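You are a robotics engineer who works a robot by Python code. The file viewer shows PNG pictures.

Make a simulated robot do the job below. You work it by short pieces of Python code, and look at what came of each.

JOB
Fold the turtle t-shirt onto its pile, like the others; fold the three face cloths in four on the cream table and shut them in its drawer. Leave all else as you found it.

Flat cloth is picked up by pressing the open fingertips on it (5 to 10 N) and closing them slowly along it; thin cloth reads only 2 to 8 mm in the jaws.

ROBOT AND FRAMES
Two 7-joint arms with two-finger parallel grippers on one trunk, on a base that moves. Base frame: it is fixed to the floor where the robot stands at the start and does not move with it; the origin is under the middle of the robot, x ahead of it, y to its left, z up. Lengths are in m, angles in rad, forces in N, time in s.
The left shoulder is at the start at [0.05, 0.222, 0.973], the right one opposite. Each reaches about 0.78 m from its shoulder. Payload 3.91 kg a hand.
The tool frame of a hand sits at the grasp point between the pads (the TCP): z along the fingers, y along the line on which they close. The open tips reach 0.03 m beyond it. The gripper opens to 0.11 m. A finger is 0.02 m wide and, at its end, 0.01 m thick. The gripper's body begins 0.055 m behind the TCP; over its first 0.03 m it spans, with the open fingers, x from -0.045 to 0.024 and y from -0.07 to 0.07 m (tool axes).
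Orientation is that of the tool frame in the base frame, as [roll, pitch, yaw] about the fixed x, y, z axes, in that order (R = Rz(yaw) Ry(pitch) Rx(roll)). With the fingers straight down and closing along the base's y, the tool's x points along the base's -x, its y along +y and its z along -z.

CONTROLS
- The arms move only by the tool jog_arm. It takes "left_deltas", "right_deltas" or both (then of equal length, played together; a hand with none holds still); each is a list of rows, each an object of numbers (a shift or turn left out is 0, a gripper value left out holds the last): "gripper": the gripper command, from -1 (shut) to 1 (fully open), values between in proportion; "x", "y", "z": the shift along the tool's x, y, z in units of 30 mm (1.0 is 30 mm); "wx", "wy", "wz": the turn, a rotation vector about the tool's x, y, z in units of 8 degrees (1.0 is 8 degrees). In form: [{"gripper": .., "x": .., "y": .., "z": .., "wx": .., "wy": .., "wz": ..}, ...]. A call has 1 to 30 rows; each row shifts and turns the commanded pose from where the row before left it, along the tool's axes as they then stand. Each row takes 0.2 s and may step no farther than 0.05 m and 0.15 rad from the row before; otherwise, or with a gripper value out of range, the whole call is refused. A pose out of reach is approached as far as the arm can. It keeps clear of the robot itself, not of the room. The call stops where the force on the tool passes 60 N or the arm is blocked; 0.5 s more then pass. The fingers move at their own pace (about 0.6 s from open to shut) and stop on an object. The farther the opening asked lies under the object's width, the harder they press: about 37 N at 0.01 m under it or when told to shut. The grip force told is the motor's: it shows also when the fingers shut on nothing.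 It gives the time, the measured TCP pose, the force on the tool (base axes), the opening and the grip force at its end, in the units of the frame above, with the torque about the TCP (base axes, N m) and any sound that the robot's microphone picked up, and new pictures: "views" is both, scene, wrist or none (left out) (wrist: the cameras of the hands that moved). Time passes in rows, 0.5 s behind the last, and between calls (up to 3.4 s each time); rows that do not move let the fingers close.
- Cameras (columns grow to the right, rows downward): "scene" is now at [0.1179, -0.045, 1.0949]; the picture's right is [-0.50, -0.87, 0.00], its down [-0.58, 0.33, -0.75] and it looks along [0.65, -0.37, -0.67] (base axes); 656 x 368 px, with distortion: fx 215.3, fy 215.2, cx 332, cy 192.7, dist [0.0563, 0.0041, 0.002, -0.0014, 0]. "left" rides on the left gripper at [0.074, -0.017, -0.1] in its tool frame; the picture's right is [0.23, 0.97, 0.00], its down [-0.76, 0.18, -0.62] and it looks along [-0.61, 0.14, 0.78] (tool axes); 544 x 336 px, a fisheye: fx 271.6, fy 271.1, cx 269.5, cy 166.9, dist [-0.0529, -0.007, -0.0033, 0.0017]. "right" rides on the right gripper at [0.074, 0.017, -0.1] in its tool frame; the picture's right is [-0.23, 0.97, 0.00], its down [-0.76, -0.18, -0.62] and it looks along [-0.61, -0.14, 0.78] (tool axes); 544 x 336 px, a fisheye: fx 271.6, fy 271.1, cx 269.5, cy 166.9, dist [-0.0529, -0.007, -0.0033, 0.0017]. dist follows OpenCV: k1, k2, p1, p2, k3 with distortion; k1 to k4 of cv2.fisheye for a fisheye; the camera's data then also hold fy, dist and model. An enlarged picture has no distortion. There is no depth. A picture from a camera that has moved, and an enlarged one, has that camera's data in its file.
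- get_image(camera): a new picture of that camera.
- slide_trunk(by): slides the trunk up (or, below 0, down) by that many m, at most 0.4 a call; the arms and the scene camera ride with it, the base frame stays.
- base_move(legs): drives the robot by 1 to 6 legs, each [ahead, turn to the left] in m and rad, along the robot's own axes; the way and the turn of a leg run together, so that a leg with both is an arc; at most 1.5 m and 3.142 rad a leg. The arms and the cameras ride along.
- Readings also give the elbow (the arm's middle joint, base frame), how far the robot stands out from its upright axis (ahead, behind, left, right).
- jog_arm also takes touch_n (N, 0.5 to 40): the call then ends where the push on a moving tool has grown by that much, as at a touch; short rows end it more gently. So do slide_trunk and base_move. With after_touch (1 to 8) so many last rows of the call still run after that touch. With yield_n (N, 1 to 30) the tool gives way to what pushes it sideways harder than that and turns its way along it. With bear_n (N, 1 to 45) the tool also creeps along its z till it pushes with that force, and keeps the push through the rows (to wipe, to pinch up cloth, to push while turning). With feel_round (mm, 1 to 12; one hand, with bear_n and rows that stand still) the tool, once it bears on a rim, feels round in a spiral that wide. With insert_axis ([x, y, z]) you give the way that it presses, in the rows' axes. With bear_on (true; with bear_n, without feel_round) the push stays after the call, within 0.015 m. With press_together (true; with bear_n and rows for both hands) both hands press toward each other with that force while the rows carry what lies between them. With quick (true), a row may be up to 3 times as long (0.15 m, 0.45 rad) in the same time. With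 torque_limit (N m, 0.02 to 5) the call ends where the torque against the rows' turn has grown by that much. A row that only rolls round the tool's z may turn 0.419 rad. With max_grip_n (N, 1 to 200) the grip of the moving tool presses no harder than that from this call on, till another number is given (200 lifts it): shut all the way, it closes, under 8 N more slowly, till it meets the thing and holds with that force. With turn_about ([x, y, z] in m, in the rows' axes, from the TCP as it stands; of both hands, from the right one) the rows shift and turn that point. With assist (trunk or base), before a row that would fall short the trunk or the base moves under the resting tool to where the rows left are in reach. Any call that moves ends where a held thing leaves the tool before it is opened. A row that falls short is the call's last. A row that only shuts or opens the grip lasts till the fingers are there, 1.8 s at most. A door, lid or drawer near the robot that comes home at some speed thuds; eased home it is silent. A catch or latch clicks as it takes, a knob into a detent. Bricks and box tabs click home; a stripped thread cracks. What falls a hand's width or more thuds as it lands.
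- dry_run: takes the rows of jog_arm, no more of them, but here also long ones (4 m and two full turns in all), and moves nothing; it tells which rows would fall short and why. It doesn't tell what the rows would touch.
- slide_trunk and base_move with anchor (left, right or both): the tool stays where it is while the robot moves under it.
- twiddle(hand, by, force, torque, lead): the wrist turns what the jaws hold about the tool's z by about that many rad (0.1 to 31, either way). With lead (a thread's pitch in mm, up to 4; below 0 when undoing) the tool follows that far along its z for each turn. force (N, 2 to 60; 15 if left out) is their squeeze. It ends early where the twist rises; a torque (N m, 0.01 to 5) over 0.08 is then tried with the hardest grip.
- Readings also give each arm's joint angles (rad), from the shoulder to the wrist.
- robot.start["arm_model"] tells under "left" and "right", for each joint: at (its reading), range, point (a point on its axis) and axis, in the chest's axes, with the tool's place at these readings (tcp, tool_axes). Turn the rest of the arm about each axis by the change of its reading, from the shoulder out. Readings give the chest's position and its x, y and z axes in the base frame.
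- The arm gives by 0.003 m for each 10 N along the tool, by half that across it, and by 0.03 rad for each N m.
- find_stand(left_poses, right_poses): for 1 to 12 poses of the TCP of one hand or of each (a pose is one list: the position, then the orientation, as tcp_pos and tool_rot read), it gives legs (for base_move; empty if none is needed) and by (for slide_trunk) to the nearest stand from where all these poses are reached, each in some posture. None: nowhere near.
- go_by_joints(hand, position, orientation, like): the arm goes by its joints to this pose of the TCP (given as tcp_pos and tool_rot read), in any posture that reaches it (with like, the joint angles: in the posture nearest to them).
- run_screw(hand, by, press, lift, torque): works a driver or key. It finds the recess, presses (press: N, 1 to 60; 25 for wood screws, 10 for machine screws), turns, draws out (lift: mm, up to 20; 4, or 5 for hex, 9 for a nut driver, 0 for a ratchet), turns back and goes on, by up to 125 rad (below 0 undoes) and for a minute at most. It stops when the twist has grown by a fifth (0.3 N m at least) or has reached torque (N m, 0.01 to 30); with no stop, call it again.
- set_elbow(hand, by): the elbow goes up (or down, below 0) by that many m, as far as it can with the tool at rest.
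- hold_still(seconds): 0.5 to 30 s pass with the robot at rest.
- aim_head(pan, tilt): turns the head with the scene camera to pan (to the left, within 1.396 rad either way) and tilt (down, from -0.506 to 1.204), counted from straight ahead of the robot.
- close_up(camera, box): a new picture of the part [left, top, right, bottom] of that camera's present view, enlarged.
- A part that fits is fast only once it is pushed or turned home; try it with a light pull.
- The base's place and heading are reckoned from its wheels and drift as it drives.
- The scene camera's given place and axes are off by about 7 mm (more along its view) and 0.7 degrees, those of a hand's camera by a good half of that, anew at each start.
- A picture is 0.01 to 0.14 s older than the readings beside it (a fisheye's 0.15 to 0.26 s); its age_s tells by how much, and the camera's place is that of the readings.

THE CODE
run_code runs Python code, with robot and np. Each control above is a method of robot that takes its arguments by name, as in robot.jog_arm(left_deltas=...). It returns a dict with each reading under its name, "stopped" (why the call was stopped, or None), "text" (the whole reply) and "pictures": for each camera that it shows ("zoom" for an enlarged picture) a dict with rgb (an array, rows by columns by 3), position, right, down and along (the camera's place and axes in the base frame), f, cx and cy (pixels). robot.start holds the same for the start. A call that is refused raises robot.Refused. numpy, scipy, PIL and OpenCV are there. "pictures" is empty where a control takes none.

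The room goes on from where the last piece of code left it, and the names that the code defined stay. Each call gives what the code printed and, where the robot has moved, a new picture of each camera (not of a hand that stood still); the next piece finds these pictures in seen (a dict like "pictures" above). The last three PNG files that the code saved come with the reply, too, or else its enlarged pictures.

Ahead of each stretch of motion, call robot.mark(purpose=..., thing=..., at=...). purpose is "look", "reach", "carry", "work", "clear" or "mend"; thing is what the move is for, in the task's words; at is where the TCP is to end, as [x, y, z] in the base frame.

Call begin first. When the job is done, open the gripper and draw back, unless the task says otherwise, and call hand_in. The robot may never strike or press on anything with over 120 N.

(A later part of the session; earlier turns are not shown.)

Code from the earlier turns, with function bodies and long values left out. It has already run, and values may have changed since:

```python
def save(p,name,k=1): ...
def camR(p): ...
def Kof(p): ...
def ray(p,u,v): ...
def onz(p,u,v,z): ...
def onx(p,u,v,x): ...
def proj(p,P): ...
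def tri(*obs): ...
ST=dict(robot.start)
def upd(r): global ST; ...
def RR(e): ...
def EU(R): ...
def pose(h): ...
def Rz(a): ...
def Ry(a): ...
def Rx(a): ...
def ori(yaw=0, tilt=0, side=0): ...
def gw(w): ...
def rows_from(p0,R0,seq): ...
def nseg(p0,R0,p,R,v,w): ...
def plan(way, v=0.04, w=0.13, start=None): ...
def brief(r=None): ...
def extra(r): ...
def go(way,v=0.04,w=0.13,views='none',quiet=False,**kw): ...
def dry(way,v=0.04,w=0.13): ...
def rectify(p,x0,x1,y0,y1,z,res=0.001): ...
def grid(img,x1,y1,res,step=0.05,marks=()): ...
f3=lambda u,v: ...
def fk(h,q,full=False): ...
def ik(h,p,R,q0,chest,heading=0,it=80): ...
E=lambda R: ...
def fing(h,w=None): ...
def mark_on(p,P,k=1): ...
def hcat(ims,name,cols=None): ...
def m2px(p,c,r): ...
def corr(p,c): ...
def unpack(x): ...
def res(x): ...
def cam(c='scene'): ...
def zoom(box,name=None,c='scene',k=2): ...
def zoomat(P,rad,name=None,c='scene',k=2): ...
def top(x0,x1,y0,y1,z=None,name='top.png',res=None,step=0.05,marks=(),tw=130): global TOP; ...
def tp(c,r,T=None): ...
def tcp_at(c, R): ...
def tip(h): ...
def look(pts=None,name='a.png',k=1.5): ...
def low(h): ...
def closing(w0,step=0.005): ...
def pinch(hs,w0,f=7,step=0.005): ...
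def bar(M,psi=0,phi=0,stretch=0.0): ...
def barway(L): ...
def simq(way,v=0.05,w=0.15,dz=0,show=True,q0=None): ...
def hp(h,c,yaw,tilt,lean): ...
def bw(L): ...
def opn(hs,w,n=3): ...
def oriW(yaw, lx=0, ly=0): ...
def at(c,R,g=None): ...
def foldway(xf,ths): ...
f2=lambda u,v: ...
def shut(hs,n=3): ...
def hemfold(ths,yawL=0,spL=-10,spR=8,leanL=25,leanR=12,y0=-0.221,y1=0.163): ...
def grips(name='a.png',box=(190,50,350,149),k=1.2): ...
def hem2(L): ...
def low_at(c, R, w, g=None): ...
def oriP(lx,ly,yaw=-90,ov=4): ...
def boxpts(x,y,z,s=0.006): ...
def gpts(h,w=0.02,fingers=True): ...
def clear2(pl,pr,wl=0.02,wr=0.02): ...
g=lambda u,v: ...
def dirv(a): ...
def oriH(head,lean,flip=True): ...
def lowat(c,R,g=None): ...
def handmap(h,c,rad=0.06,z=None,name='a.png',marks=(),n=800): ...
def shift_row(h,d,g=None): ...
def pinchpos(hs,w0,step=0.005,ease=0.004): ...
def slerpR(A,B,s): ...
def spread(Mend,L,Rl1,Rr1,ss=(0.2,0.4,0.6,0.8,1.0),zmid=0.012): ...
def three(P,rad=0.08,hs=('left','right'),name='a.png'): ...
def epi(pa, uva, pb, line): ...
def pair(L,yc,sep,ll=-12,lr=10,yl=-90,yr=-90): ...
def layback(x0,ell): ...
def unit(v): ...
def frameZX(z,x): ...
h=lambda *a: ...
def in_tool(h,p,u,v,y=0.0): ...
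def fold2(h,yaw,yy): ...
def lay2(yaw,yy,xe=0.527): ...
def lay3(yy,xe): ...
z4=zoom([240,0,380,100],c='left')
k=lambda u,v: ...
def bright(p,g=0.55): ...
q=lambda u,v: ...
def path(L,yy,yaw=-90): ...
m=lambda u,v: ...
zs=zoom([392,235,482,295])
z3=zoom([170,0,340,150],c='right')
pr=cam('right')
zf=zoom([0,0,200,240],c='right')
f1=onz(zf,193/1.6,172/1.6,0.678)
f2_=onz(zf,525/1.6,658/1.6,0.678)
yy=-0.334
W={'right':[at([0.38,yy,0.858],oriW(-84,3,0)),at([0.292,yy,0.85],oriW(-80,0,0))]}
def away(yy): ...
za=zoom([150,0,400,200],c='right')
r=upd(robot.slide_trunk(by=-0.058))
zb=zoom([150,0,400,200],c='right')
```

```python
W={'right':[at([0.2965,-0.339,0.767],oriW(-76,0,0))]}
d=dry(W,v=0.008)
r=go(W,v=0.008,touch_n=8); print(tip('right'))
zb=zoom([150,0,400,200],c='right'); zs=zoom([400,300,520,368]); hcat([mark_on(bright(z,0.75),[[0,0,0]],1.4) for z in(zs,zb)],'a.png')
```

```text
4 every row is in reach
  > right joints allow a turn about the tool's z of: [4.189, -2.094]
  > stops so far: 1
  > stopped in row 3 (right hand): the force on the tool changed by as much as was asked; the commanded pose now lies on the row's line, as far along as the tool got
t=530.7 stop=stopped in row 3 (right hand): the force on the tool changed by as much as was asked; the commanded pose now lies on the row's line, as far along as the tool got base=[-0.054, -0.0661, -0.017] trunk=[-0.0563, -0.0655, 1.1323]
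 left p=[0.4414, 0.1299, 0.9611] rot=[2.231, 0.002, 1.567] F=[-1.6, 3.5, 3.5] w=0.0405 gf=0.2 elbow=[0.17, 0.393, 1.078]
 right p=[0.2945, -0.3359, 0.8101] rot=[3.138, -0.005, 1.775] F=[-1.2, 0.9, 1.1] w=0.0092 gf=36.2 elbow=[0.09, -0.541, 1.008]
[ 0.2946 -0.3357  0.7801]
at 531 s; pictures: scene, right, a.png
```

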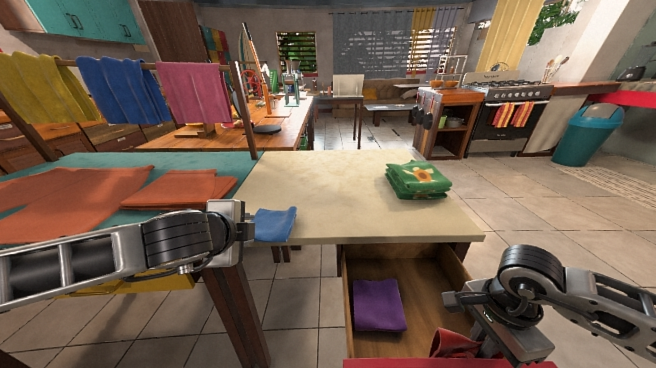

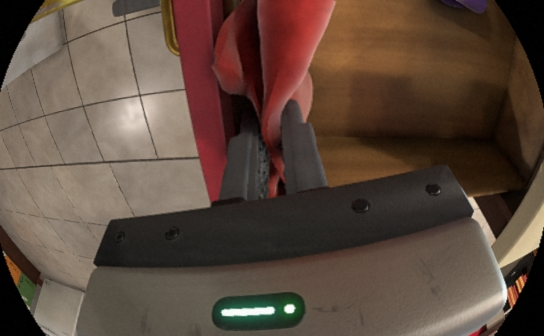

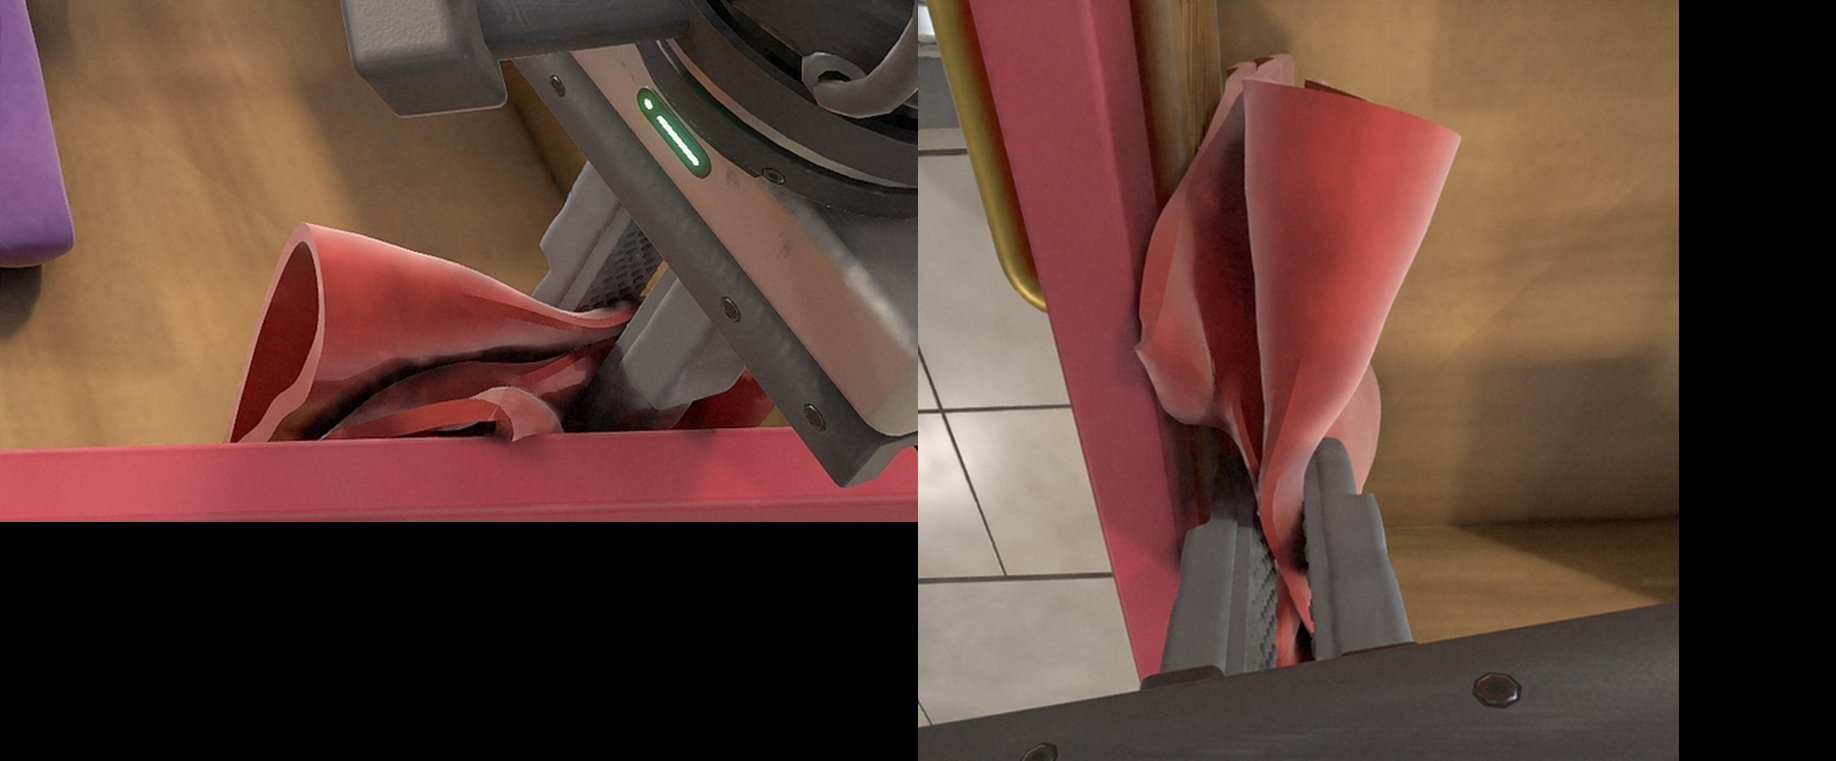

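```python
yy=-0.334
W={'right':[at([x,yy,z],oriW(yw,l,0)) for x,z,l,yw in[(0.312,0.781,-6,-84),(0.34,0.764,-16,-89),(0.367,0.74,-25,-89),(0.391,0.718,-29,-89),(0.403,0.704,-27,-89)]]}
d=dry(W,v=0.012,w=0.1)
if 'every row' in d['text']:
    robot.mark(purpose='carry',thing='red face cloth into the drawer',at=[float(x) for x in W['right'][-1][0]])
    go(W,v=0.012,w=0.1); print(tip('right'))
    zb=zoom([90,0,400,220],c='right'); zs=zoom([380,280,530,368]); hcat([mark_on(bright(z,0.75),[[0,0,0]],1.4) for z in(zs,zb)],'a.png')
```

```text
15 every row is in reach
  > right joints allow a turn about the tool's z of: [4.363, -1.571]
  > stops so far: 1
t=534.2 stop=None base=[-0.054, -0.0661, -0.017] trunk=[-0.0563, -0.0656, 1.1322]
 left p=[0.4414, 0.1297, 0.9612] rot=[2.231, 0.002, 1.567] F=[-1.7, 2.1, 1.6] w=0.0405 gf=0.1 elbow=[0.17, 0.393, 1.078]
 right p=[0.416, -0.3345, 0.7299] rot=[-2.665, -0.003, 1.592] F=[-1.2, 1.7, 1.1] w=0.0089 gf=35.5 elbow=[0.233, -0.384, 0.988]
[ 0.4022 -0.3347  0.7032]
at 534 s; pictures: scene, right, a.png
```

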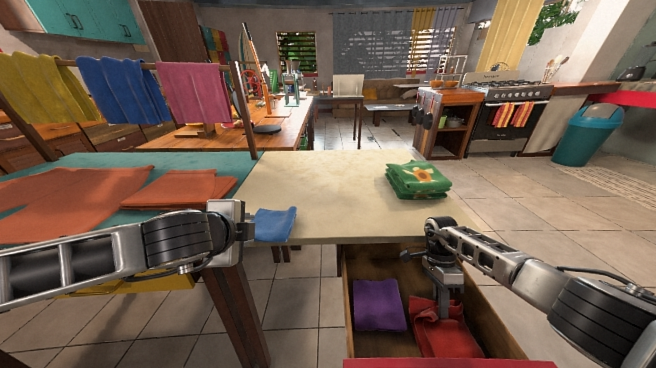

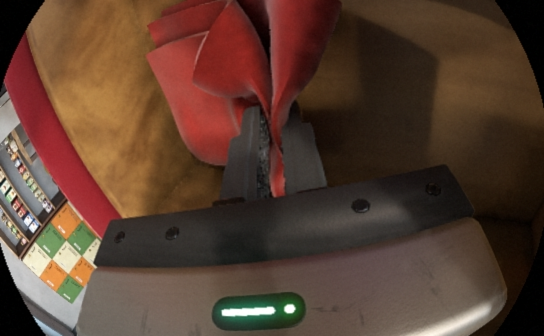

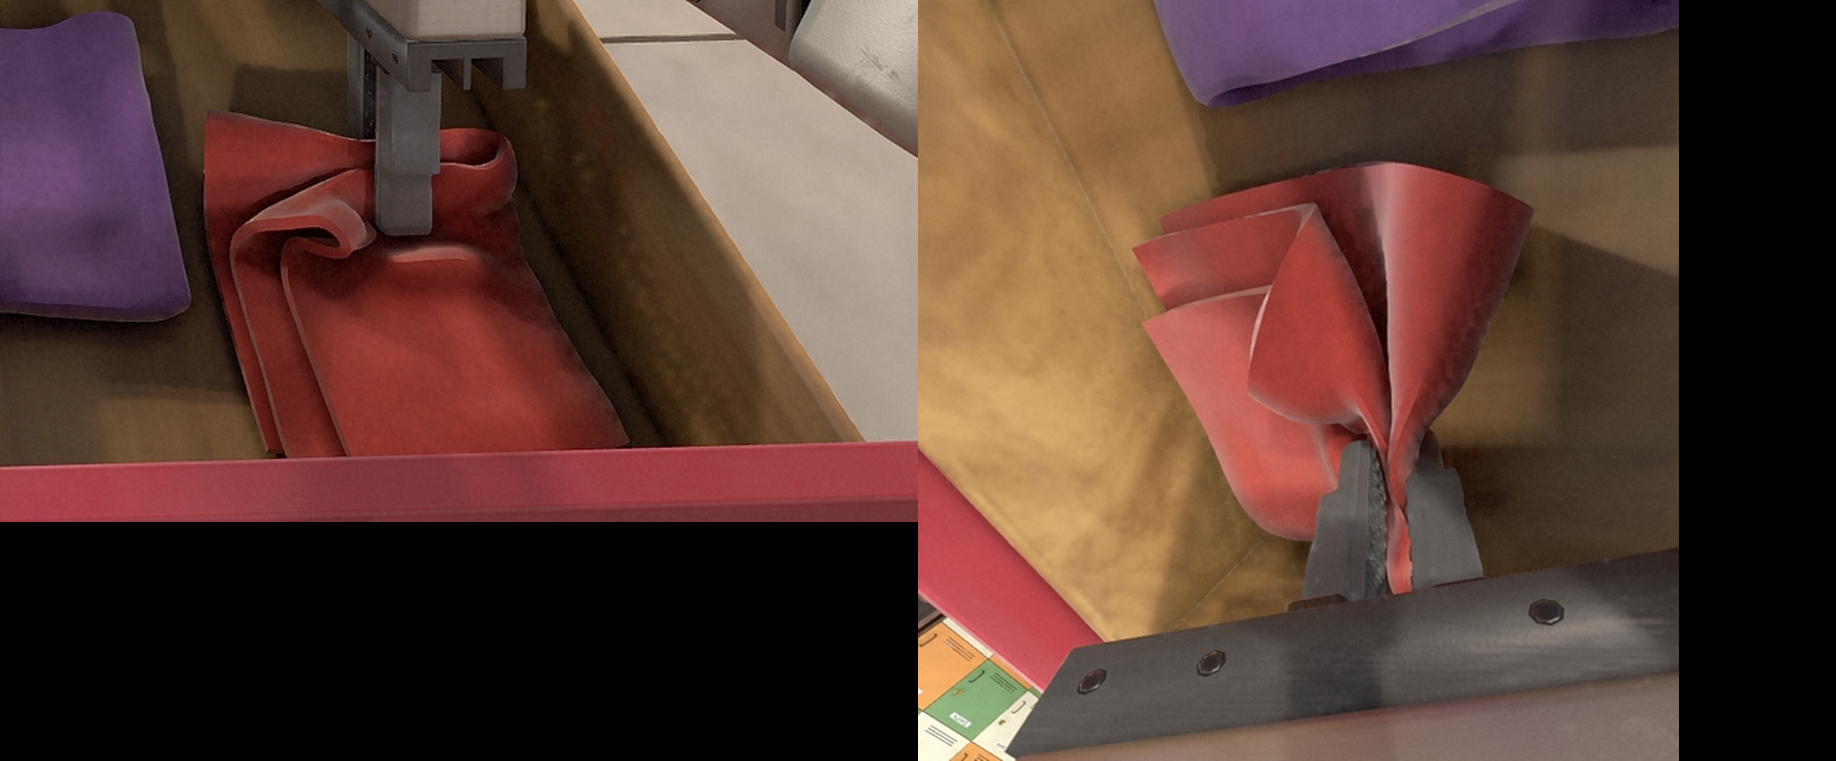

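```python
W={'right':[at([0.417,yy,0.722],oriW(-89,-21,0)),at([0.41,yy,0.765],oriW(-89,-12,0))]}
d=dry(W,v=0.01)
if 'every row' in d['text']:
    robot.mark(purpose='clear',thing='red face cloth',at=[float(x) for x in W['right'][-1][0]])
    opn(['right'],0.032,3); go(W,v=[0.01,0.015]); print(tip('right'))
    zb=zoom([90,0,400,220],c='right'); zs=zoom([380,280,530,368]); hcat([mark_on(bright(z,0.75),[[0,0,0]],1.4) for z in(zs,zb)],'a.png')
```

```text
8 every row is in reach
  > right joints allow a turn about the tool's z of: [4.189, -1.92]
  > stops so far: 1
t=537.0 stop=None base=[-0.054, -0.0661, -0.017] trunk=[-0.0563, -0.0656, 1.1322]
 left p=[0.4414, 0.1298, 0.9612] rot=[2.231, 0.002, 1.567] F=[-1.8, 2.1, 1.4] w=0.0405 gf=0.0 elbow=[0.17, 0.393, 1.078]
 right p=[0.4163, -0.3335, 0.7943] rot=[-2.93, -0.004, 1.59] F=[-1.7, 0.3, -1.0] w=0.0319 gf=0.0 elbow=[0.197, -0.459, 1.001]
[ 0.41   -0.3335  0.765 ]
at 537 s; pictures: scene, right, a.png
```

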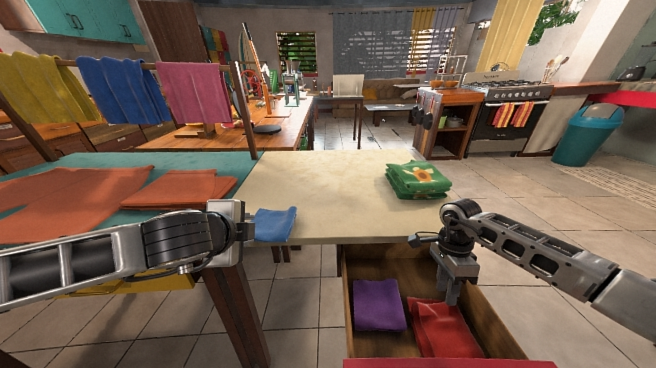

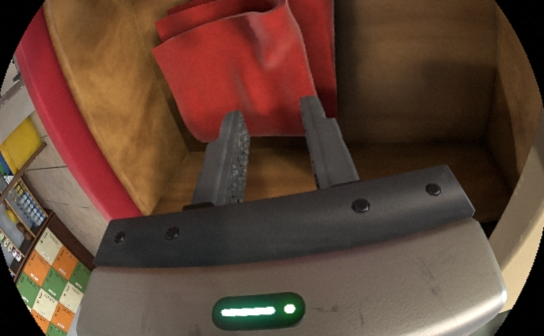

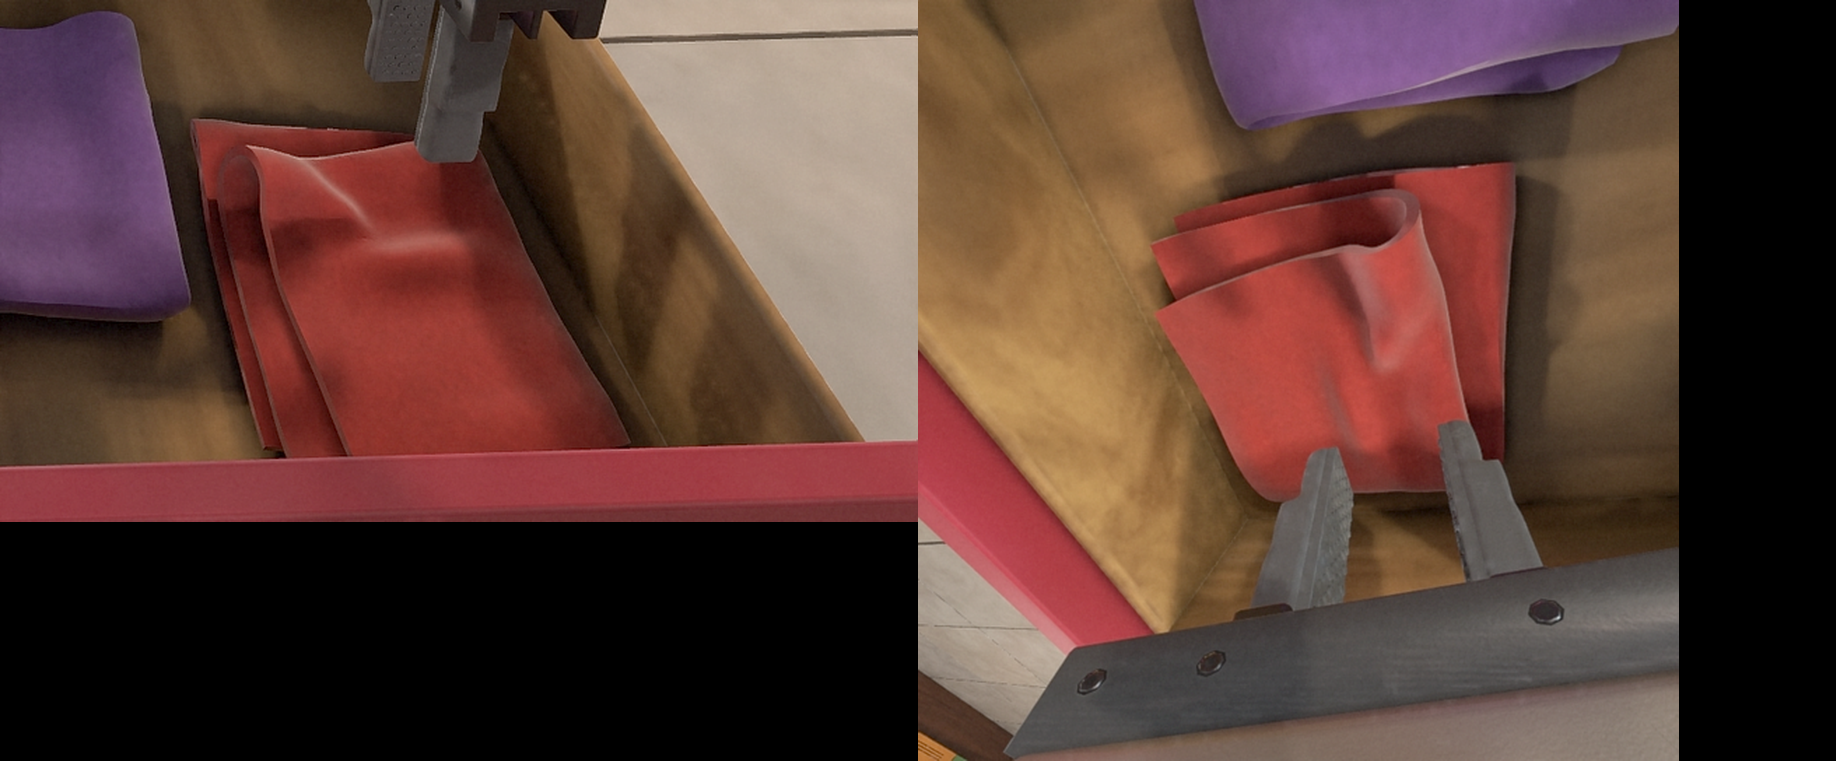

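```python
m=lambda u,v:((u-918)/1.4,v/1.4); s_=lambda u,v:(u/1.4,v/1.4)
print('free corners',onz(zb,*m(1175,216),0.684),onz(zb,*m(1152,243),0.689),onz(zb,*m(1157,312),0.693),'spine end',onz(zb,*m(1262,495),0.69))
print('low fold corner',tri((zb,*m(1514,163)),(zs,*s_(192,120))))
print('top fold corner',tri((zb,*m(1419,205)),(zs,*s_(246,146))))
print('wrinkle',tri((zb,*m(1378,370)),(zs,*s_(372,235))))
handmap('right',[0.36,-0.33],0.1,z=0.69,name='a.png'); zs2=zoom([400,290,490,362]); save(bright(zs2,0.75),'b.png',2)
```

```text
free corners [ 0.3166 -0.2558  0.684 ] [ 0.3041 -0.2623  0.689 ] [ 0.2937 -0.2868  0.693 ] spine end [ 0.3016 -0.3916  0.69  ]
low fold corner (array([ 0.4525, -0.2654,  0.7014]), [0.0016, 0.0016])
top fold corner (array([ 0.4235, -0.2718,  0.7288]), [0.0021, 0.0021])
wrinkle (array([ 0.3951, -0.322 ,  0.7085]), [0.0003, 0.0003])
at 537 s; pictures: a.png, b.png
```

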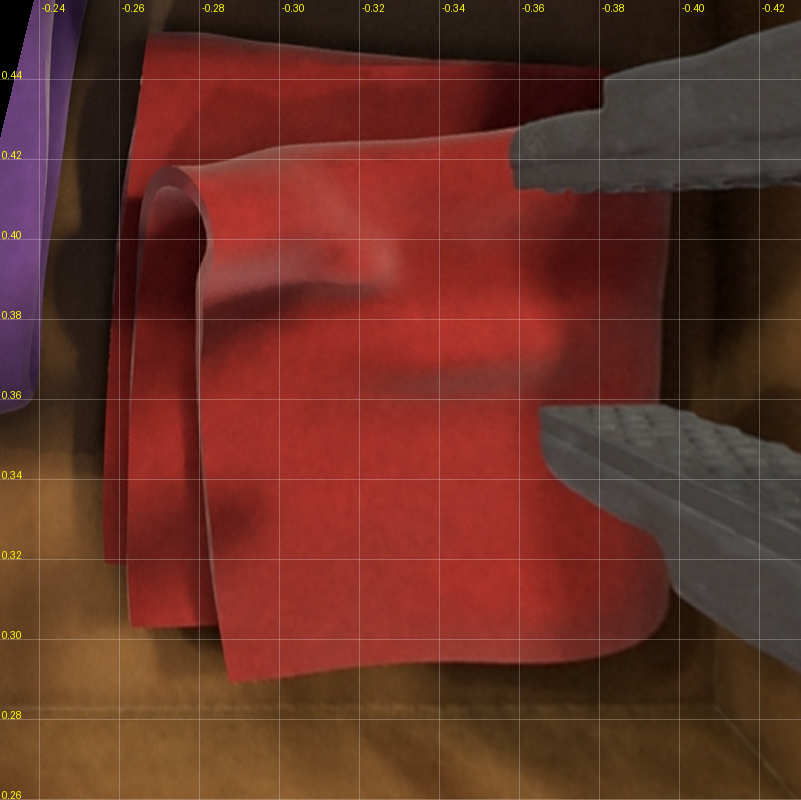

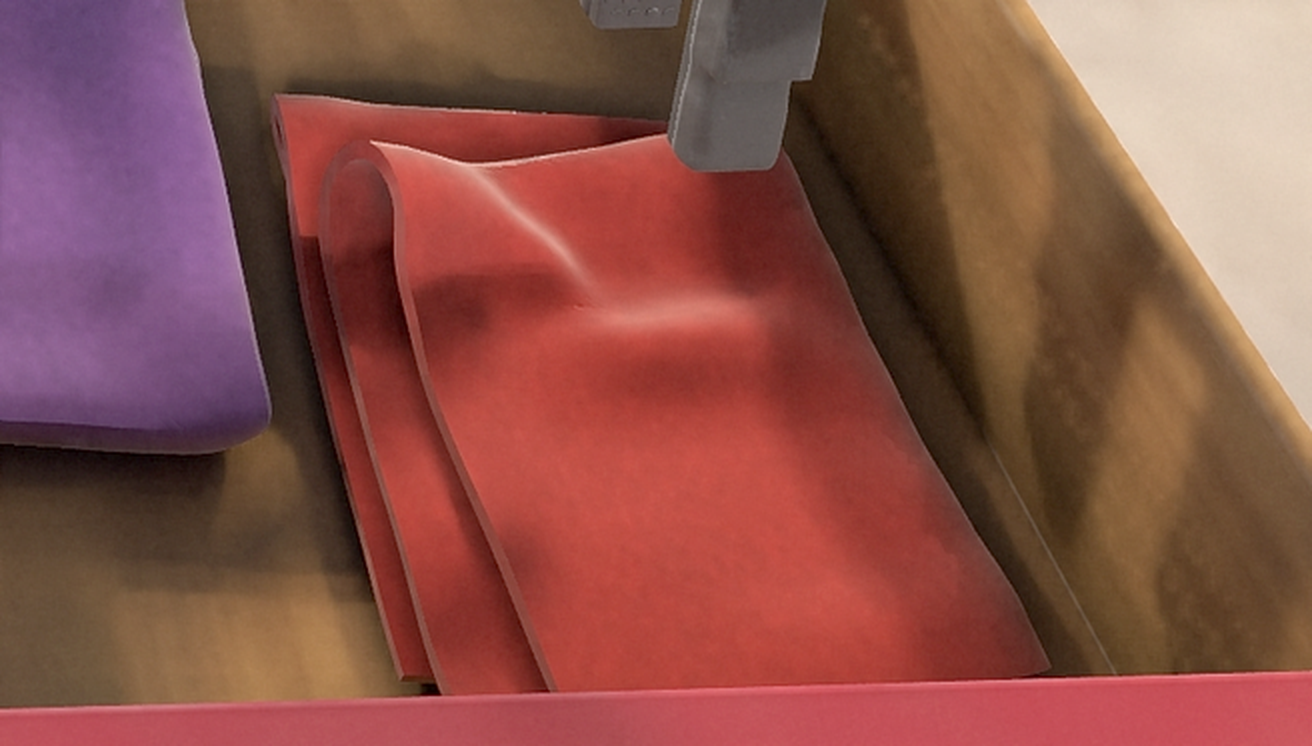

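```python
R=oriW(-92,-4,0)
W={'right':[at([0.411,-0.297,0.748],R,gw(0.052)),at([0.409,-0.293,0.708],R)]}
d=dry(W,v=0.012)
if 'every row' in d['text']:
    robot.mark(purpose='mend',thing='square up the red face cloth',at=[float(x) for x in W['right'][-1][0]])
    go(W,v=[0.015,0.012]); print(tip('right'))
    zb=zoom([90,0,400,220],c='right'); zs=zoom([380,280,530,368]); hcat([mark_on(bright(z,0.75),[[0,0,0]],1.4) for z in(zs,zb)],'a.png')
```

```text
8 every row is in reach
  > right joints allow a turn about the tool's z of: [4.363, -2.094]
  > stops so far: 1
t=538.9 stop=None base=[-0.054, -0.0661, -0.017] trunk=[-0.0563, -0.0656, 1.1322]
 left p=[0.4414, 0.1297, 0.9612] rot=[2.231, 0.002, 1.567] F=[-1.5, 2.1, 1.5] w=0.0405 gf=0.1 elbow=[0.17, 0.393, 1.078]
 right p=[0.4118, -0.2935, 0.7374] rot=[-3.072, -0.002, 1.534] F=[-1.5, -1.1, -0.2] w=0.0518 gf=0.1 elbow=[0.186, -0.449, 0.974]
[ 0.4097 -0.2934  0.7075]
at 539 s; pictures: scene, right, a.png
```

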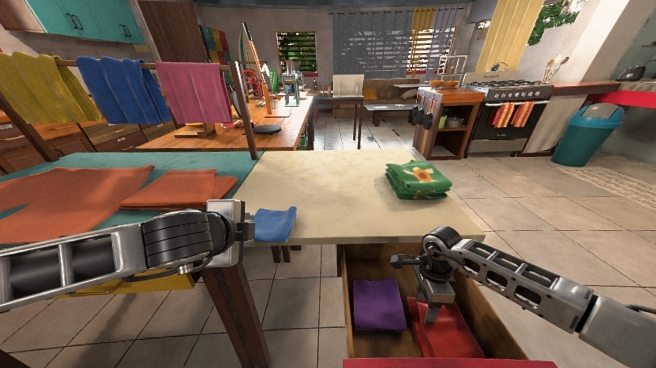

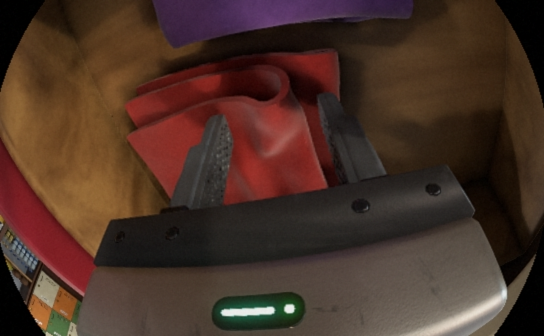

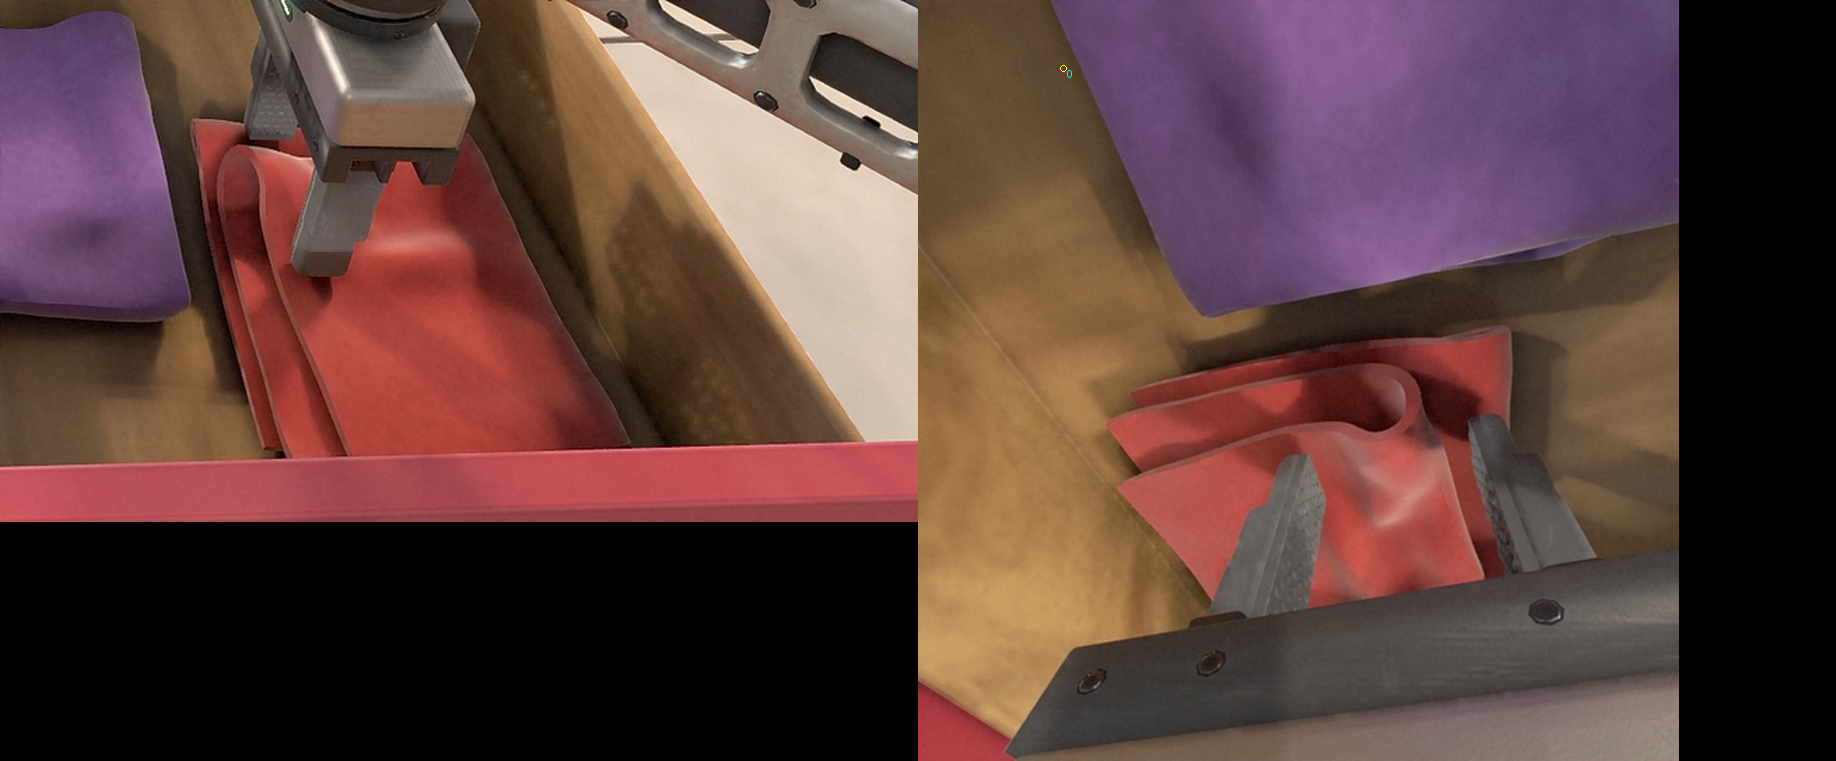

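```python
shut(['right'],4); brief(); za=zoom([90,0,400,220],c='right')
if ST['right_width']>0.003:
    W={'right':[at([0.430,-0.289,0.709],oriW(-92,-14,0))]}
    go(W,v=0.006); zc=zoom([90,0,400,220],c='right')
    W={'right':[at([0.44,-0.289,0.722],oriW(-92,-9,0)),at([0.435,-0.285,0.765],oriW(-90,0,0))]}
    robot.mark(purpose='clear',thing='red face cloth',at=[float(x) for x in W['right'][-1][0]])
    opn(['right'],0.028,3); go(W,v=[0.008,0.015])
    zb=zoom([90,0,400,220],c='right'); zs=zoom([380,280,530,368]); hcat([mark_on(bright(z,0.75),[[0,0,0]],1.2) for z in(za,zc,zs,zb)],'a.png',2)
    handmap('right',[0.37,-0.33],0.1,z=0.69,name='b.png')
```

```text
t=540.2 stop=None base=[-0.054, -0.0661, -0.017] trunk=[-0.0563, -0.0656, 1.1322]
 left p=[0.4414, 0.1298, 0.9612] rot=[2.231, 0.002, 1.567] F=[-1.7, 2.3, 1.6] w=0.0405 gf=0.0 elbow=[0.17, 0.393, 1.078]
 right p=[0.4118, -0.2933, 0.7382] rot=[-3.072, -0.002, 1.534] F=[-1.6, -0.6, 0.0] w=0.0046 gf=36.9 elbow=[0.186, -0.449, 0.974]
  > right joints allow a turn about the tool's z of: [4.363, -1.92]
  > stops so far: 1
t=541.5 stop=None base=[-0.054, -0.0661, -0.017] trunk=[-0.0561, -0.0654, 1.1322]
 left p=[0.4416, 0.1299, 0.9611] rot=[2.231, 0.002, 1.567] F=[-1.9, 1.9, 1.7] w=0.0405 gf=0.0 elbow=[0.17, 0.393, 1.078]
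 right p=[0.4374, -0.2891, 0.7379] rot=[-2.901, 0.007, 1.536] F=[-2.7, 1.2, -2.1] w=0.0046 gf=37.1 elbow=[0.223, -0.4, 0.983]
  > right joints allow a turn about the tool's z of: [4.363, -2.094]
  > stops so far: 1
t=544.0 stop=None base=[-0.054, -0.0661, -0.017] trunk=[-0.0562, -0.0655, 1.1321]
 left p=[0.4415, 0.1298, 0.9611] rot=[2.231, 0.002, 1.567] F=[-1.9, 1.7, 1.5] w=0.0405 gf=0.1 elbow=[0.17, 0.393, 1.078]
 right p=[0.4348, -0.2844, 0.7949] rot=[-3.138, 0.007, 1.569] F=[-4.4, 1.8, -0.5] w=0.0278 gf=0.0 elbow=[0.199, -0.449, 0.991]
at 544 s; pictures: scene, right, a.png, b.png
```

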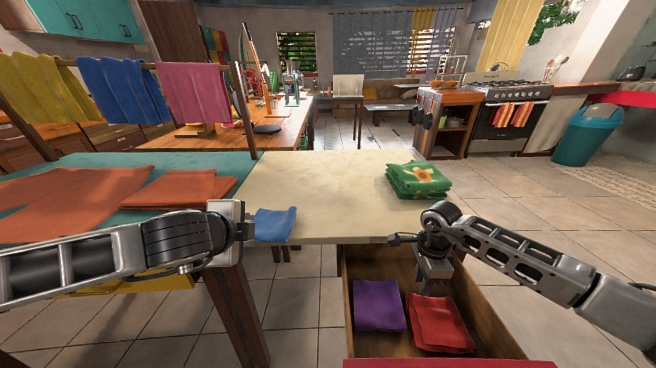

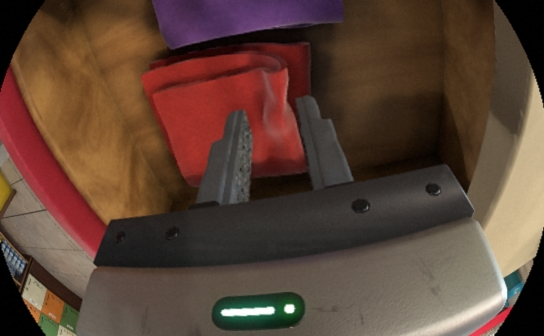

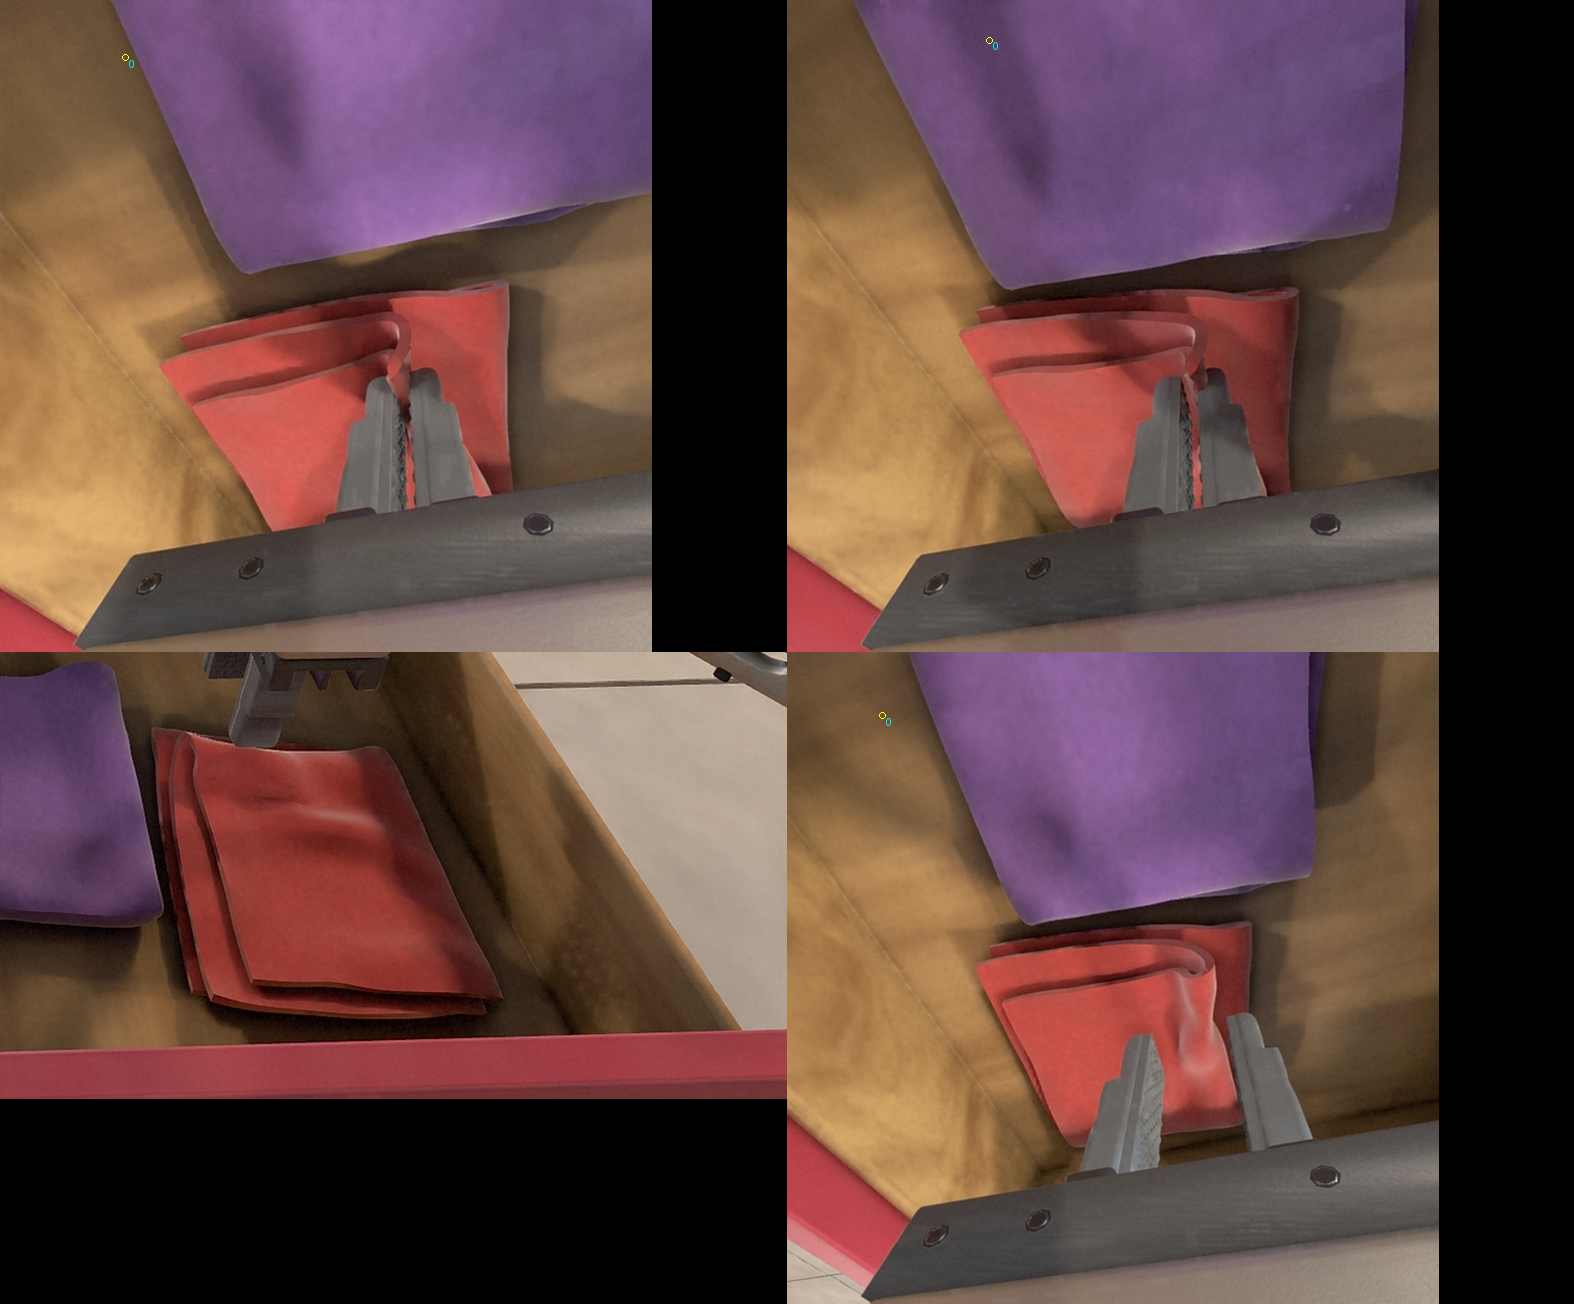

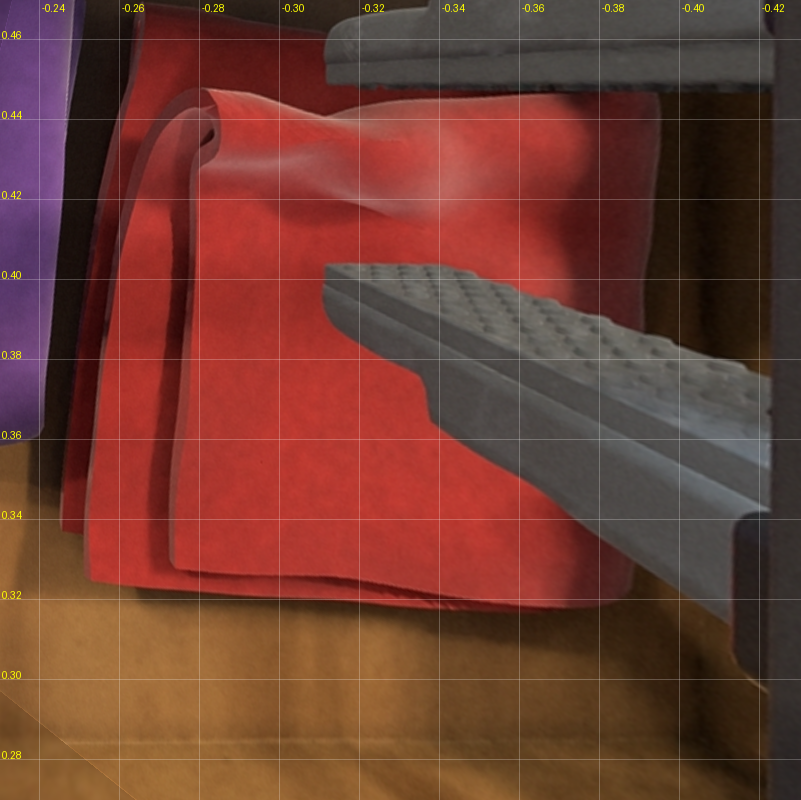

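```python
pl=cam('left'); zl=zoomat([0.56,0.13,0.85],0.08,c='left'); zs=zoomat([0.58,0.13,0.85],0.08); hcat([mark_on(z,[[0.545,0.13,0.84]],1.4) for z in(zs,zl)],'a.png')
def P(L): return [at([x,y,z],Rz(hd)@oriW(-90,l,s)) for x,y,z,l,s,hd in L]
print('left, stack')
LW=P([(0.513,0.125,0.848,55,0,0),(0.5535,0.125,0.8535,55,0,0),(0.51,0.09,0.94,42,0,0),(0.47,-0.12,0.92,18,-5,0),(0.515,-0.175,0.83,16,-8,0),(0.45,-0.178,0.765,30,0,0),(0.385,-0.178,0.727,20,0,0)])
d=dry({'left':LW,'right':[at([0.33,-0.42,0.90],oriW(-90,0,0))]*len(LW)},v=0.05,w=0.15)
print('right, front')
RW=P([(0.43,-0.25,0.88,15,0,0),(0.47,0.05,0.88,45,0,8),(0.513,0.125,0.848,52,0,10),(0.5535,0.13,0.8535,52,0,10),(0.51,0.09,0.94,40,0,5),(0.40,-0.15,0.92,5,0,0),(0.30,-0.178,0.80,0,0,0),(0.41,-0.178,0.725,-25,0,0)])
d=dry({'right':RW,'left':[at([0.36,0.40,0.98],oriW(-90,25,0))]*len(RW)},v=0.06,w=0.15)
```

```text
left, stack
21 left hand would fall short: row 5 (row 5: joint 5, 7 at its end (1 is at the shoulder); short by 0.023 m and 0.017 rad; another posture of the arm reaches the last pose; with assist the robot looks for a place from which the rows are in reach)
right, front
26 right hand would fall short: row 13 (row 13: joint 2 at its end (1 is at the shoulder); short by 0.01 m and 0.0 rad; another posture of the arm reaches the last pose; with assist the robot looks for a place from which the rows are in reach)
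at 544 s; pictures: scene, a.png
```

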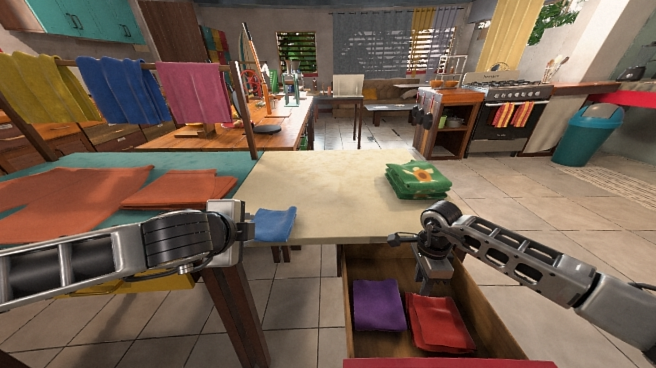

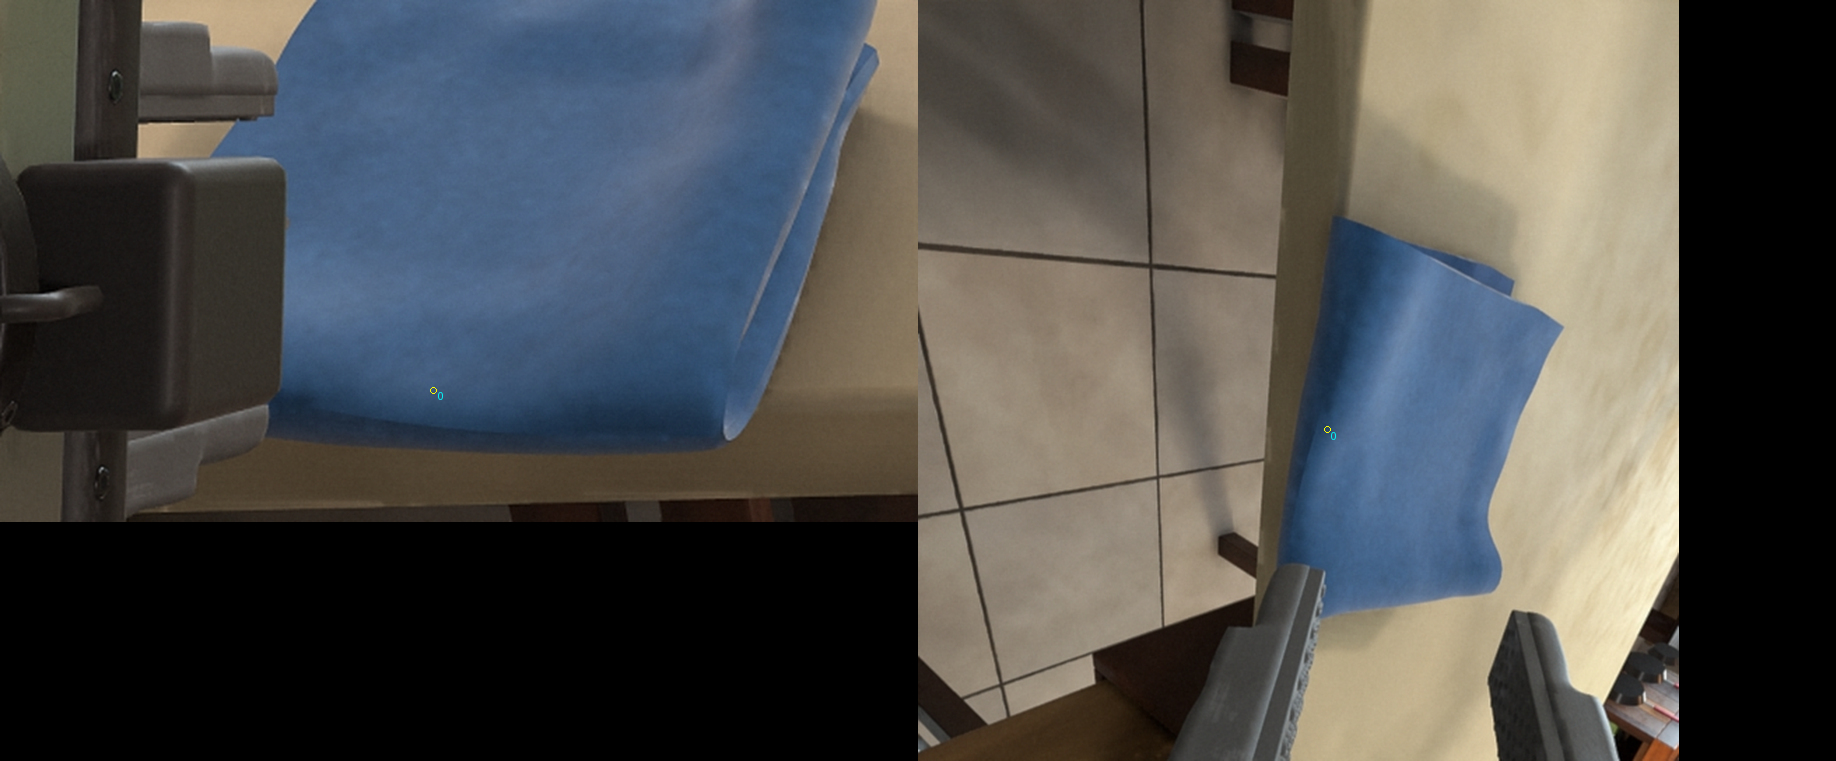

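```python
print('low',tri((zl,*m(1515,280)),(z4,1027-656,753-544)),'top',tri((zl,*m(1563,326)),(z4,1090-656,814-544)),'spine end',tri((zl,*m(1335,215)),(z4,847-656,687-544)))
for uv in[(1318,320),(1300,420),(1285,520)]: print('spine',onz(zl,*m(*uv),0.845))
for uv in[(1292,50),(1277,300),(1258,560)]: print('edge',onz(zl,*m(*uv),0.818))
print(onz(zs,*s_(730,438),0.85),onz(zs,*s_(870,48),0.86))
for l,hd in[(55,-4),(52,0),(50,0),(55,4)]:
    LW=P([(0.50,0.122,0.855,l,0,hd),(0.549,0.122,0.853,l,0,hd),(0.51,0.09,0.94,42,0,0)]); print(l,hd); d=dry({'left':LW},v=0.02)
print(ST['left_joint angles'])
```

```text
low (array([0.6534, 0.1835, 0.8382]), [0.0005, 0.0005]) top (array([0.6619, 0.1728, 0.8627]), [0.0006, 0.0006]) spine end (array([0.5388, 0.1929, 0.8379]), [0.0004, 0.0004])
spine [0.5291 0.1661 0.845 ]
spine [0.526  0.1362 0.845 ]
spine [0.5238 0.1011 0.845 ]
edge [0.5356 0.2255 0.818 ]
edge [0.5372 0.165  0.818 ]
edge [0.5379 0.0684 0.818 ]
[0.5199 0.0658 0.85  ] [0.6286 0.0533 0.86  ]
55 -4
14 left hand would fall short: row 5 (row 5: joint 5, 7 at its end (1 is at the shoulder); short by 0.02 m and 0.017 rad; another posture of the arm reaches the last pose; with assist the robot looks for a place from which the rows are in reach)
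52 0
14 every row is in reach
50 0
14 every row is in reach
55 4
14 left hand would fall short: row 4, 5 (row 4: joint 5, 7 at its end (1 is at the shoulder); short by 0.011 m and 0.017 rad; another posture of the arm reaches the last pose; with assist the robot looks for a place from which the rows are in reach)
[1.244, 1.0, -1.408, 2.204, -2.653, 1.288, 2.901]
at 544 s; pictures: scene
```

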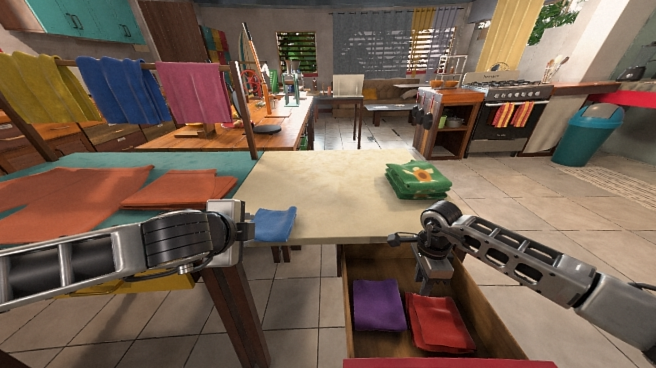

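```python
yb=0.124
W={'left':[at([0.475,0.127,0.89],oriW(-90,51,0),gw(0.048)),at([0.505,yb,0.851],oriW(-90,50,0)),at([0.544,yb,0.8495],oriW(-90,50,0)),at([0.5488,yb,0.8545],oriW(-90,50,0))],
   'right':[at([0.405,-0.315,0.86],oriW(-90,2,0)),at([0.30,-0.38,0.87],oriW(-90,4,0),gw(0.012)),at([0.23,-0.41,0.865],oriW(-90,5,0)),at([0.23,-0.41,0.865],oriW(-90,5,0))]}
V=[0.025,0.03,0.02,0.006]
d=dry(W,v=V)
if 'every row' in d['text']:
    robot.mark(purpose='reach',thing='blue face cloth',at=[float(x) for x in W['left'][-1][0]])
    go(W,v=V); save(zoom((170,0,400,190),c='left'),'a.png',1.6)
```

```text
16 every row is in reach
  > left joints allow a turn about the tool's z of: [6.283, -0.524]
  > right joints allow a turn about the tool's z of: [3.84, -2.094]
  > stops so far: 1
t=547.4 stop=None base=[-0.054, -0.0661, -0.017] trunk=[-0.0563, -0.0656, 1.1326]
 left p=[0.5263, 0.124, 0.8746] rot=[2.265, 0.002, 1.569] F=[-3.3, 2.8, 3.2] w=0.0483 gf=0.0 elbow=[0.2, 0.348, 1.028]
 right p=[0.228, -0.4104, 0.8944] rot=[3.056, 0.0, 1.576] F=[-2.3, -1.3, -1.0] w=0.0116 gf=0.0 elbow=[-0.009, -0.587, 1.145]
at 547 s; pictures: scene, right, left, a.png
```

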